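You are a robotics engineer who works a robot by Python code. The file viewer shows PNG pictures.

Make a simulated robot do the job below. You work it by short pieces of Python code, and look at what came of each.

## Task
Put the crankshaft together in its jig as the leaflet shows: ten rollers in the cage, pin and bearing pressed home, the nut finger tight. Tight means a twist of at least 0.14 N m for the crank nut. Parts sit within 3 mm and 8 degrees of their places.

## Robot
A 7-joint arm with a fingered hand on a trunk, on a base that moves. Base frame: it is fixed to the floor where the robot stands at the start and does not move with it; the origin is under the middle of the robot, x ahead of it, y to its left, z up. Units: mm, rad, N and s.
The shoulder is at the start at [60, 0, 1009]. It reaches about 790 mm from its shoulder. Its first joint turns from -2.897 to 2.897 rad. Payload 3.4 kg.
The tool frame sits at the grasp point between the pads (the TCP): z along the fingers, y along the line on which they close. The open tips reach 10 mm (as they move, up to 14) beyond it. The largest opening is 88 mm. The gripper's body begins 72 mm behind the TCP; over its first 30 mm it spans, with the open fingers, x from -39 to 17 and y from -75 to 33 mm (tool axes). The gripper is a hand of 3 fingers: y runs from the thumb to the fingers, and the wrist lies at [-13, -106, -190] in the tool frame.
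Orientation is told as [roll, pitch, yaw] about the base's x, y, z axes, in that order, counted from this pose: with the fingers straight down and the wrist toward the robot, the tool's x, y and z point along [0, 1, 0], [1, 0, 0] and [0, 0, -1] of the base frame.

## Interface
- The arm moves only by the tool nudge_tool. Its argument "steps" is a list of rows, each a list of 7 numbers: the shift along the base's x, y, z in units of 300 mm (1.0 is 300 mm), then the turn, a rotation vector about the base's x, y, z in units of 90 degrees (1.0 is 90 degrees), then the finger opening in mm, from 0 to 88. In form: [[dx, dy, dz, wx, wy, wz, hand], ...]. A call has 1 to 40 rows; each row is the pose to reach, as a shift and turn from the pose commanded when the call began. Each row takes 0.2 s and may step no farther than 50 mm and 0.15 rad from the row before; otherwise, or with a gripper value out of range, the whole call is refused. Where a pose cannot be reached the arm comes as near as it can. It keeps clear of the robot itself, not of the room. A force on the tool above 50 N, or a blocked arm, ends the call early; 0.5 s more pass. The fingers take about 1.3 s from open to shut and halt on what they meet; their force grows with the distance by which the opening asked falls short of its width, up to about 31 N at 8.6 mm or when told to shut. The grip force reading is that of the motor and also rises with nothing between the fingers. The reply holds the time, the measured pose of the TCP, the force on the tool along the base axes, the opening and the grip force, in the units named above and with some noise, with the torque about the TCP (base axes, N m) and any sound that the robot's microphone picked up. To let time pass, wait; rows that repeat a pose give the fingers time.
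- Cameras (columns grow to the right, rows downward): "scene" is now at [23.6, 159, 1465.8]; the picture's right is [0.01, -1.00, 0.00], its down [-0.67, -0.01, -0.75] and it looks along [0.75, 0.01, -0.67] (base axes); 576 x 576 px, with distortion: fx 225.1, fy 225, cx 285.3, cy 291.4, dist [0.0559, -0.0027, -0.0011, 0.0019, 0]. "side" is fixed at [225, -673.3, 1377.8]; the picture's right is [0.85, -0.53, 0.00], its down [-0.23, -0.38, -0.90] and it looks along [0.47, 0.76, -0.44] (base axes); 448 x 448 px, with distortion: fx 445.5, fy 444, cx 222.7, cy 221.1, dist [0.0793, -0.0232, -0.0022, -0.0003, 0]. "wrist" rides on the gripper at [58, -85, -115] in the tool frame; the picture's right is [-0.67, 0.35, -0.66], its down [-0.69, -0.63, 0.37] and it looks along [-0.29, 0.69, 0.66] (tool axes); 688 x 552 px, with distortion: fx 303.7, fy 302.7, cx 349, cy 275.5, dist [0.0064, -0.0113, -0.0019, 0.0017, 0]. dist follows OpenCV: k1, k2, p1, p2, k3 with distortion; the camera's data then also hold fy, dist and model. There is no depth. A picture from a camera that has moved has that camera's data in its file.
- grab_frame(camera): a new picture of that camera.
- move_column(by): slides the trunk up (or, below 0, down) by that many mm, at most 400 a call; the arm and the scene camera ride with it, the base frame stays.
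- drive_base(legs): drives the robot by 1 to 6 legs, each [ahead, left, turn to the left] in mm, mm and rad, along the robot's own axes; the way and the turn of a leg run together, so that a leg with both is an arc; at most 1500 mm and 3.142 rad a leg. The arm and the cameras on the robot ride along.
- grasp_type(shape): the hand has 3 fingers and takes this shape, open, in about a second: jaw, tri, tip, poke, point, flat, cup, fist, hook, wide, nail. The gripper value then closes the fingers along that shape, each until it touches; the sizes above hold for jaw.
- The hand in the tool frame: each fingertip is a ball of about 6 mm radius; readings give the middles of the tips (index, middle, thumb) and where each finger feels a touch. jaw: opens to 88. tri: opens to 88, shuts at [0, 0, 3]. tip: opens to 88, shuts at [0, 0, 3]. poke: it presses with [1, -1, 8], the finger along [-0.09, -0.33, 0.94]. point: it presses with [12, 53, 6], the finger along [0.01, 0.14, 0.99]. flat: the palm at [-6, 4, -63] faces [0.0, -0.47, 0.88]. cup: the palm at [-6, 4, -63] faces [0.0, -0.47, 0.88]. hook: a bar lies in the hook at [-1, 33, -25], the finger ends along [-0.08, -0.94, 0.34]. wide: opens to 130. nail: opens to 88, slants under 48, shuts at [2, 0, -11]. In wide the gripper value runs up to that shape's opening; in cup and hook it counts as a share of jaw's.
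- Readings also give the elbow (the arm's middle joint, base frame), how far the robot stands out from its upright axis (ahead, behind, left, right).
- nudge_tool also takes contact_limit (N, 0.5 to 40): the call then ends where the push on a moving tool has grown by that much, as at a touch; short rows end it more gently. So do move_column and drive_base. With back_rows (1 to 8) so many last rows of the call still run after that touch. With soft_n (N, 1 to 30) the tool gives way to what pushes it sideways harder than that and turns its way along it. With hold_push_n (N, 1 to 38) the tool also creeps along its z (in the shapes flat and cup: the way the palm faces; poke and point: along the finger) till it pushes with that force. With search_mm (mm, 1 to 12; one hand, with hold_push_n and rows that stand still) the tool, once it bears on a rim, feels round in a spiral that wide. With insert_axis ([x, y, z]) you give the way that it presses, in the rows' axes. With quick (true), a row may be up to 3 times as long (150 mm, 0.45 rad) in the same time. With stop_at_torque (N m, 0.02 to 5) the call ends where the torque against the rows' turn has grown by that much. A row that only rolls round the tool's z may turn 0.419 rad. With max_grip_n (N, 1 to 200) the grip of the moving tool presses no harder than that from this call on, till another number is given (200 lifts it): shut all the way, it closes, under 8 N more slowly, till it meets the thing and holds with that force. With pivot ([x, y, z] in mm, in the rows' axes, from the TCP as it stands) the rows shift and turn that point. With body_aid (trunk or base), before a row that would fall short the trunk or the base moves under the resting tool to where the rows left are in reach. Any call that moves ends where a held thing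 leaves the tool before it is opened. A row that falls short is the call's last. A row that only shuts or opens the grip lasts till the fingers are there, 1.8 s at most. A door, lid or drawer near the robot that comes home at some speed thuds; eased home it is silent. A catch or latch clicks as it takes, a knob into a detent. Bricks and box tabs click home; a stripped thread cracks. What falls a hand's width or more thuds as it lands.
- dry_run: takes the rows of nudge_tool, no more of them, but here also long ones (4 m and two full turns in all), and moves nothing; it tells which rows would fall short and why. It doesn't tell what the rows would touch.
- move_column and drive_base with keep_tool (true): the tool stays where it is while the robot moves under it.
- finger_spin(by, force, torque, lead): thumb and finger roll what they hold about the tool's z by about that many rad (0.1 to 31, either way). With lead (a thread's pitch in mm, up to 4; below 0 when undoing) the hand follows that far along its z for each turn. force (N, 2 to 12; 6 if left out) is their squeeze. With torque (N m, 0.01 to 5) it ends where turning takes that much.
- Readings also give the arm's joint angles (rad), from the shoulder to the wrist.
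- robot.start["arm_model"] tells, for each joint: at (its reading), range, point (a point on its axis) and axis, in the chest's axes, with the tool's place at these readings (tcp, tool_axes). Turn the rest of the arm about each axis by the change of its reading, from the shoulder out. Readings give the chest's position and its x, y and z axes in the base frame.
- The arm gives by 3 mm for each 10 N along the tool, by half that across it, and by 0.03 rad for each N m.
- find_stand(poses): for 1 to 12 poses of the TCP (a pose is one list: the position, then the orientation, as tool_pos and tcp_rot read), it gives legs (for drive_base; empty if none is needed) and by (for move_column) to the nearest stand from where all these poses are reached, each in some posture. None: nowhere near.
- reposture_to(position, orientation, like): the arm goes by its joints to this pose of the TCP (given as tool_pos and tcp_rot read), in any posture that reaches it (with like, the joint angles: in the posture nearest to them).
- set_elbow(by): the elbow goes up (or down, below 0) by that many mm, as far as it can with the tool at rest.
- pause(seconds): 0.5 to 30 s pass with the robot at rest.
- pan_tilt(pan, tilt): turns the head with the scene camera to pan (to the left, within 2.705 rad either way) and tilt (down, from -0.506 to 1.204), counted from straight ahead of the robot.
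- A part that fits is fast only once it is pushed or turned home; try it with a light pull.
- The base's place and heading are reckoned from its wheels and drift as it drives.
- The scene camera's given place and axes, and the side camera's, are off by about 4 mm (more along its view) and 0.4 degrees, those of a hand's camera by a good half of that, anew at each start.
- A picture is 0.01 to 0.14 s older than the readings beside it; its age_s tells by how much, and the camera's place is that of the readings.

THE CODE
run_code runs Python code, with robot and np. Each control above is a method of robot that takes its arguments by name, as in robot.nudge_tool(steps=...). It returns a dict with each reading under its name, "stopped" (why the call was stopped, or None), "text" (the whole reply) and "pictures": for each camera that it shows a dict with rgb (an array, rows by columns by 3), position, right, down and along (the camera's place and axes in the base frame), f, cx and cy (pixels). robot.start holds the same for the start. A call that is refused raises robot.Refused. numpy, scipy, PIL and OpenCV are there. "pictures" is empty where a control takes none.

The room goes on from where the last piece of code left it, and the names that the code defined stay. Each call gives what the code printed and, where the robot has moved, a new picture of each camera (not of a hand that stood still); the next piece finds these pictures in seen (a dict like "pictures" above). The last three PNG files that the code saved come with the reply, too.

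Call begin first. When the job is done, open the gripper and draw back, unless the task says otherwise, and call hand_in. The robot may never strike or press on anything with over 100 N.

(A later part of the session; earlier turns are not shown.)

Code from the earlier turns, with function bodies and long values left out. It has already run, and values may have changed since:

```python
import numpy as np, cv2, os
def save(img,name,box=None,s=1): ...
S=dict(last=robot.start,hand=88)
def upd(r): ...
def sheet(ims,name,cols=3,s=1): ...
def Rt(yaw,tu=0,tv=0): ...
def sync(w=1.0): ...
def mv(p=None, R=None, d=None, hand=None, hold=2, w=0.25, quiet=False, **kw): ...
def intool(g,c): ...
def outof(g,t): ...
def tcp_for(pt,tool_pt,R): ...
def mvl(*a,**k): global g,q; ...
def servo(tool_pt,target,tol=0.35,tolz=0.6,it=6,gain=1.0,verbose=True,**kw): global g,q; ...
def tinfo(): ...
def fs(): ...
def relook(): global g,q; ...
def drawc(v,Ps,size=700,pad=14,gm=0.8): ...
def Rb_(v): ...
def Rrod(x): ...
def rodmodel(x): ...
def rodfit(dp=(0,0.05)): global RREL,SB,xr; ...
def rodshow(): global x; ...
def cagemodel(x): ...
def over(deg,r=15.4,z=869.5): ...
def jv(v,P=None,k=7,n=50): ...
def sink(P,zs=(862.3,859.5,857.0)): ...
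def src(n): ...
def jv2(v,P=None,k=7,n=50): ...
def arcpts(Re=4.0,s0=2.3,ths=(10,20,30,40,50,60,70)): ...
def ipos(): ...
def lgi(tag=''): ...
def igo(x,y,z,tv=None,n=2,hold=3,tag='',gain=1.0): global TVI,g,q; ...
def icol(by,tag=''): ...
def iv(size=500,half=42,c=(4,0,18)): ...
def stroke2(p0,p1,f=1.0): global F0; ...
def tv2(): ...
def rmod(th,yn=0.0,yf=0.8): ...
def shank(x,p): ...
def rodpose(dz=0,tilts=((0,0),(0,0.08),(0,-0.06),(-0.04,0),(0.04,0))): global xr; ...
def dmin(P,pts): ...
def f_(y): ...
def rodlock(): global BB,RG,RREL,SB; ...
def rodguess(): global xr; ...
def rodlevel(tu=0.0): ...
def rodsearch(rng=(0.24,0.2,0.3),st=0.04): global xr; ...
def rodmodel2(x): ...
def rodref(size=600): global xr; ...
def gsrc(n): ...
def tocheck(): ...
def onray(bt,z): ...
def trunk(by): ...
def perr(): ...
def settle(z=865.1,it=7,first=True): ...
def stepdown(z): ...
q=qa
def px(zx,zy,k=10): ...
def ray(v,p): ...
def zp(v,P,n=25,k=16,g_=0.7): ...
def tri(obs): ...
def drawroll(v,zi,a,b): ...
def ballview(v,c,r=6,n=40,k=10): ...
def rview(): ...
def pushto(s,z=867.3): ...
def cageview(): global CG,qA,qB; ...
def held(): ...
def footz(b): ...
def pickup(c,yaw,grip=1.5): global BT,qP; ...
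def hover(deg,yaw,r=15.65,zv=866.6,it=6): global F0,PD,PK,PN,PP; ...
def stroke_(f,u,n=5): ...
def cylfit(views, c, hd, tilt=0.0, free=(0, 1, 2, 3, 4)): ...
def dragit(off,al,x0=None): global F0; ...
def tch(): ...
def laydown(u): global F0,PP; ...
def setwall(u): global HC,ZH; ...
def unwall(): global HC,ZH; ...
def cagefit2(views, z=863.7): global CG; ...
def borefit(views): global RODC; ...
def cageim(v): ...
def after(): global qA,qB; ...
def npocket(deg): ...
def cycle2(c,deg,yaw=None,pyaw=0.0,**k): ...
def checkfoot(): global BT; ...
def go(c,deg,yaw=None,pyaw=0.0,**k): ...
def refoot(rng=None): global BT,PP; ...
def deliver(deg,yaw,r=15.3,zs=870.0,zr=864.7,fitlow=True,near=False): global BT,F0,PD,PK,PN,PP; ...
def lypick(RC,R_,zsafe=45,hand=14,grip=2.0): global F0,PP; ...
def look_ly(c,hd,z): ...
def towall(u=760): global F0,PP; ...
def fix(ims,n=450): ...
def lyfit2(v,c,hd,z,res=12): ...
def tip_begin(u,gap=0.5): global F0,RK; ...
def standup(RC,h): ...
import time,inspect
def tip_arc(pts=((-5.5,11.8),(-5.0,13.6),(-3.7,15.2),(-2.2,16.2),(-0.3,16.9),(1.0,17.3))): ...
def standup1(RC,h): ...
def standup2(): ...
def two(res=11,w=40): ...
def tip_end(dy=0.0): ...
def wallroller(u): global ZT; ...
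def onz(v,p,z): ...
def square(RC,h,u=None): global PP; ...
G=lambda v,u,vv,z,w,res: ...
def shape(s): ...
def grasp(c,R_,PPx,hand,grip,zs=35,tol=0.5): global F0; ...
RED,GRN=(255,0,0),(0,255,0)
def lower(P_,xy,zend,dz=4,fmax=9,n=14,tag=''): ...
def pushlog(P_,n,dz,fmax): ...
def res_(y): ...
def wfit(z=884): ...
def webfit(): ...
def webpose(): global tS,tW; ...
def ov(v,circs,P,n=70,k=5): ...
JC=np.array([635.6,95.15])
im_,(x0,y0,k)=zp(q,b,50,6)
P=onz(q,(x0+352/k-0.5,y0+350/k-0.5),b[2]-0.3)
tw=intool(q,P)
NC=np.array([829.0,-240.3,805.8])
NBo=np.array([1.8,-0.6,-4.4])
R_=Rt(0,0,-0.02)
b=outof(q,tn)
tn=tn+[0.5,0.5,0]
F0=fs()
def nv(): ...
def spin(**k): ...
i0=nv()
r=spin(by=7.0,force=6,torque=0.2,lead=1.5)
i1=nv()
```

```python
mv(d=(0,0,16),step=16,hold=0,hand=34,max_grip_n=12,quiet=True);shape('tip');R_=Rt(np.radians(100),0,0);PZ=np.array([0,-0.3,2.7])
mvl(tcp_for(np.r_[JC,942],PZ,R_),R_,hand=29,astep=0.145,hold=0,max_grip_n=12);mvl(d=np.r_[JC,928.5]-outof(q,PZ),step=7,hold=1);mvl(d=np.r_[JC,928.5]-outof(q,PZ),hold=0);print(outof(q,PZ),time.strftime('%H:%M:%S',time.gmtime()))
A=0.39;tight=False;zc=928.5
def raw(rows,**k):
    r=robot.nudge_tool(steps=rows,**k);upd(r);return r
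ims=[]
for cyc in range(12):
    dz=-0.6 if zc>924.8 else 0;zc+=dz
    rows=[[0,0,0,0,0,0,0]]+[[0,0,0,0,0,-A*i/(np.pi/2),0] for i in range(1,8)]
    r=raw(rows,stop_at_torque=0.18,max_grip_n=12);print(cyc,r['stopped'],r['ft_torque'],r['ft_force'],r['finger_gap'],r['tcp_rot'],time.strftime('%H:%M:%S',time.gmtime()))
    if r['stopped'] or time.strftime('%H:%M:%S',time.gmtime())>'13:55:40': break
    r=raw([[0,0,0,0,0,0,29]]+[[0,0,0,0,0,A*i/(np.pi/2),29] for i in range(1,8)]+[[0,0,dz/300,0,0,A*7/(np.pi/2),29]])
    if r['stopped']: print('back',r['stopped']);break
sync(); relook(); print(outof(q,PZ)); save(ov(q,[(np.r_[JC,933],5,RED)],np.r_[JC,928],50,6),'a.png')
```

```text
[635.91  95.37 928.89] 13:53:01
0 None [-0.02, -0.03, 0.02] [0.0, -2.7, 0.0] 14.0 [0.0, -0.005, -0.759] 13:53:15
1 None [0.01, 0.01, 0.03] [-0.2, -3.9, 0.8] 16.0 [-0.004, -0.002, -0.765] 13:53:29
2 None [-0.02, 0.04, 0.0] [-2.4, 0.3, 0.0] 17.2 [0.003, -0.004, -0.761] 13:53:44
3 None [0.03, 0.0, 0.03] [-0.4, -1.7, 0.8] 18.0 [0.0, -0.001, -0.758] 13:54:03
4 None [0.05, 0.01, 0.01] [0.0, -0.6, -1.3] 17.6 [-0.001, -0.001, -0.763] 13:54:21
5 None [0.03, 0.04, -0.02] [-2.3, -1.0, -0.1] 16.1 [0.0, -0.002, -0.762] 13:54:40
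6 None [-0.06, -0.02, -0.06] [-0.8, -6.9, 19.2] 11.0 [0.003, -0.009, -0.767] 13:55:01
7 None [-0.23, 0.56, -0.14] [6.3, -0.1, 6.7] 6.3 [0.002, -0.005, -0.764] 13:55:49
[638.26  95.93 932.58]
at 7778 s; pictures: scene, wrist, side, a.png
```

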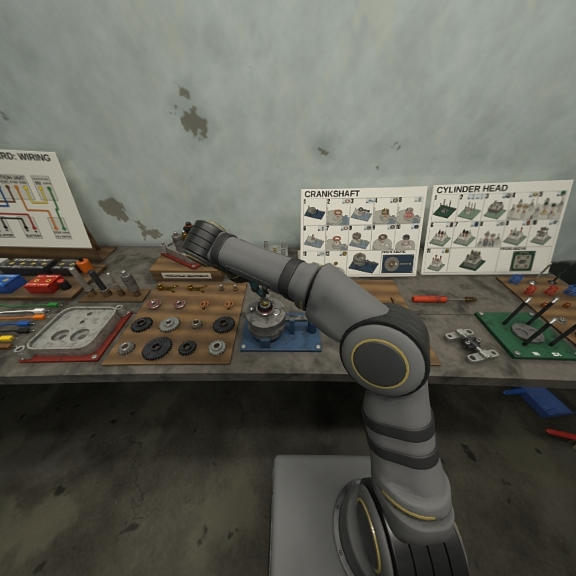

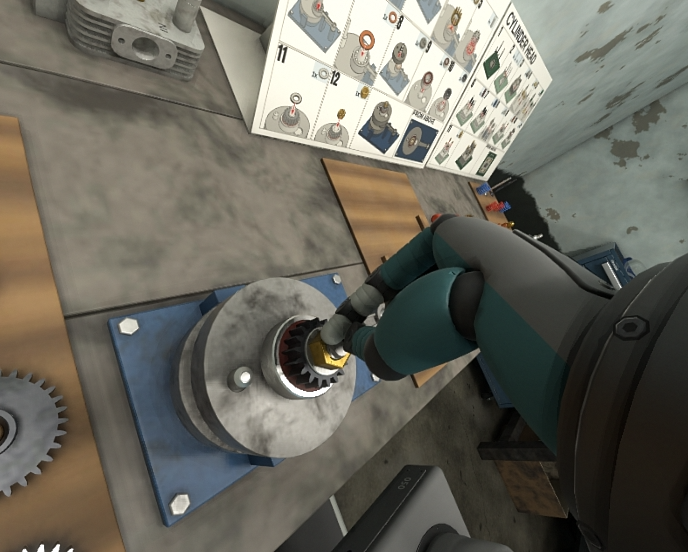

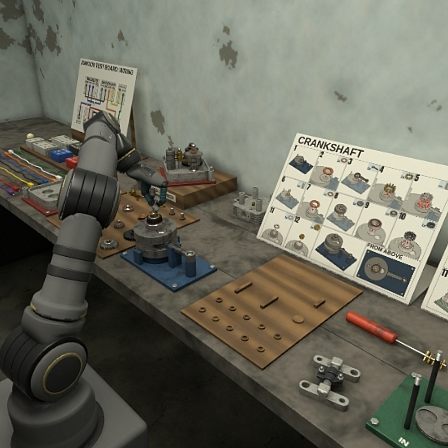

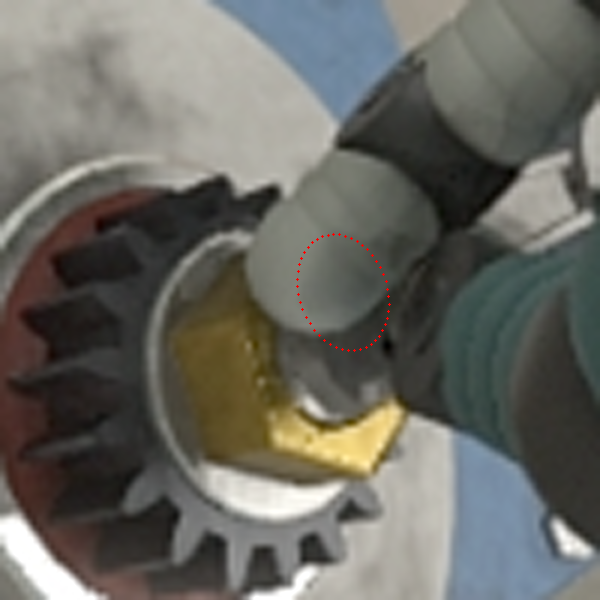

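```python
now=lambda: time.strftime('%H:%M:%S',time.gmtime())
try:
    mv(d=(0,0,16),step=16,hold=0,hand=34,quiet=True);R_=Rt(np.radians(20),0,0)
    mvl(tcp_for(np.r_[JC,944],PZ,R_),R_,hand=32,astep=0.145,hold=0);mvl(d=np.r_[JC,924.0]-outof(q,PZ),step=8,hold=1);print(outof(q,PZ),S['last']['ft_force'],S['last']['ft_torque'],now())
    if now()<'13:57:25':
        r=raw([[0,0,0,0,0,0,0]]+[[0,0,0,0,0,-0.15*i/(np.pi/2),0] for i in range(1,9)],stop_at_torque=0.2,max_grip_n=16);print(r['stopped'],r['ft_torque'],r['ft_force'],r['finger_gap'],r['tcp_rot'],now())
except Exception as e: print('err',e)
raw([[0,0,0,0,0,0,40],[0,0,0.1,0,0,0,40],[0,0,0.25,0,0,0,40],[0.05,-0.12,0.3,0,0,0,40]]);print(now())
```

```text
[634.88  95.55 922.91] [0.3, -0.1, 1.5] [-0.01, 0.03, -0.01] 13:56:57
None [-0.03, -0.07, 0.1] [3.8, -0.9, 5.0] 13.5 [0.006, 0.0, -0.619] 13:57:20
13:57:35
at 7792 s; pictures: scene, wrist, side
```

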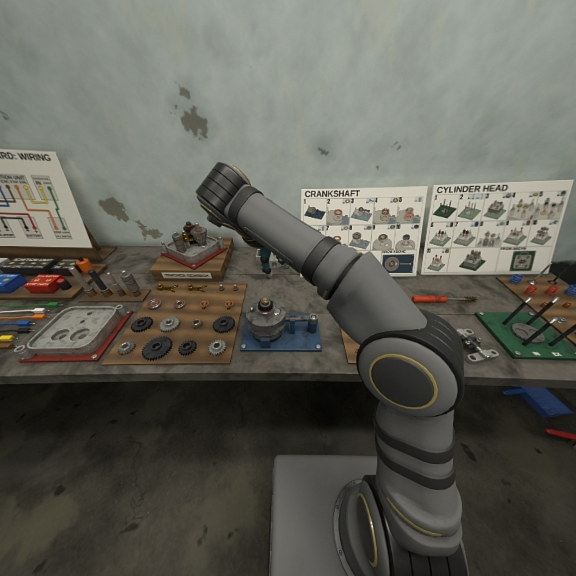

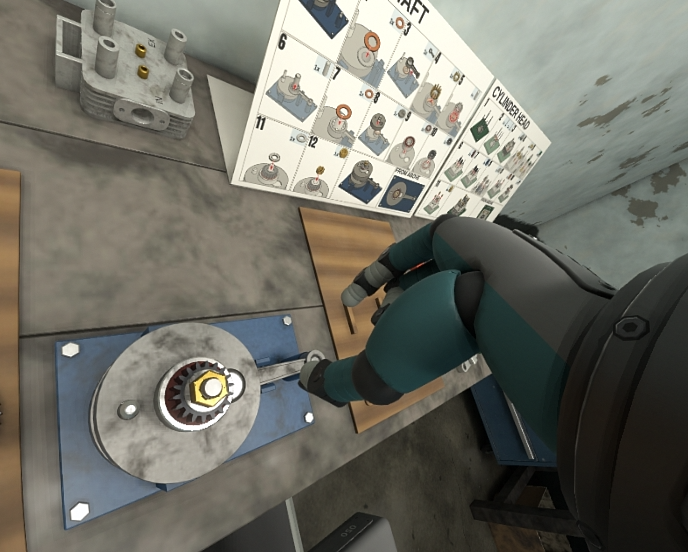

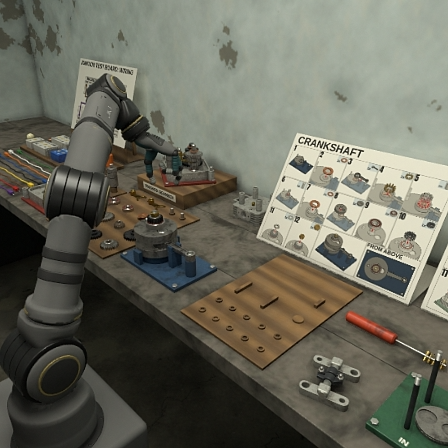

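Request:
hand_in()

```text
Handed in.
```

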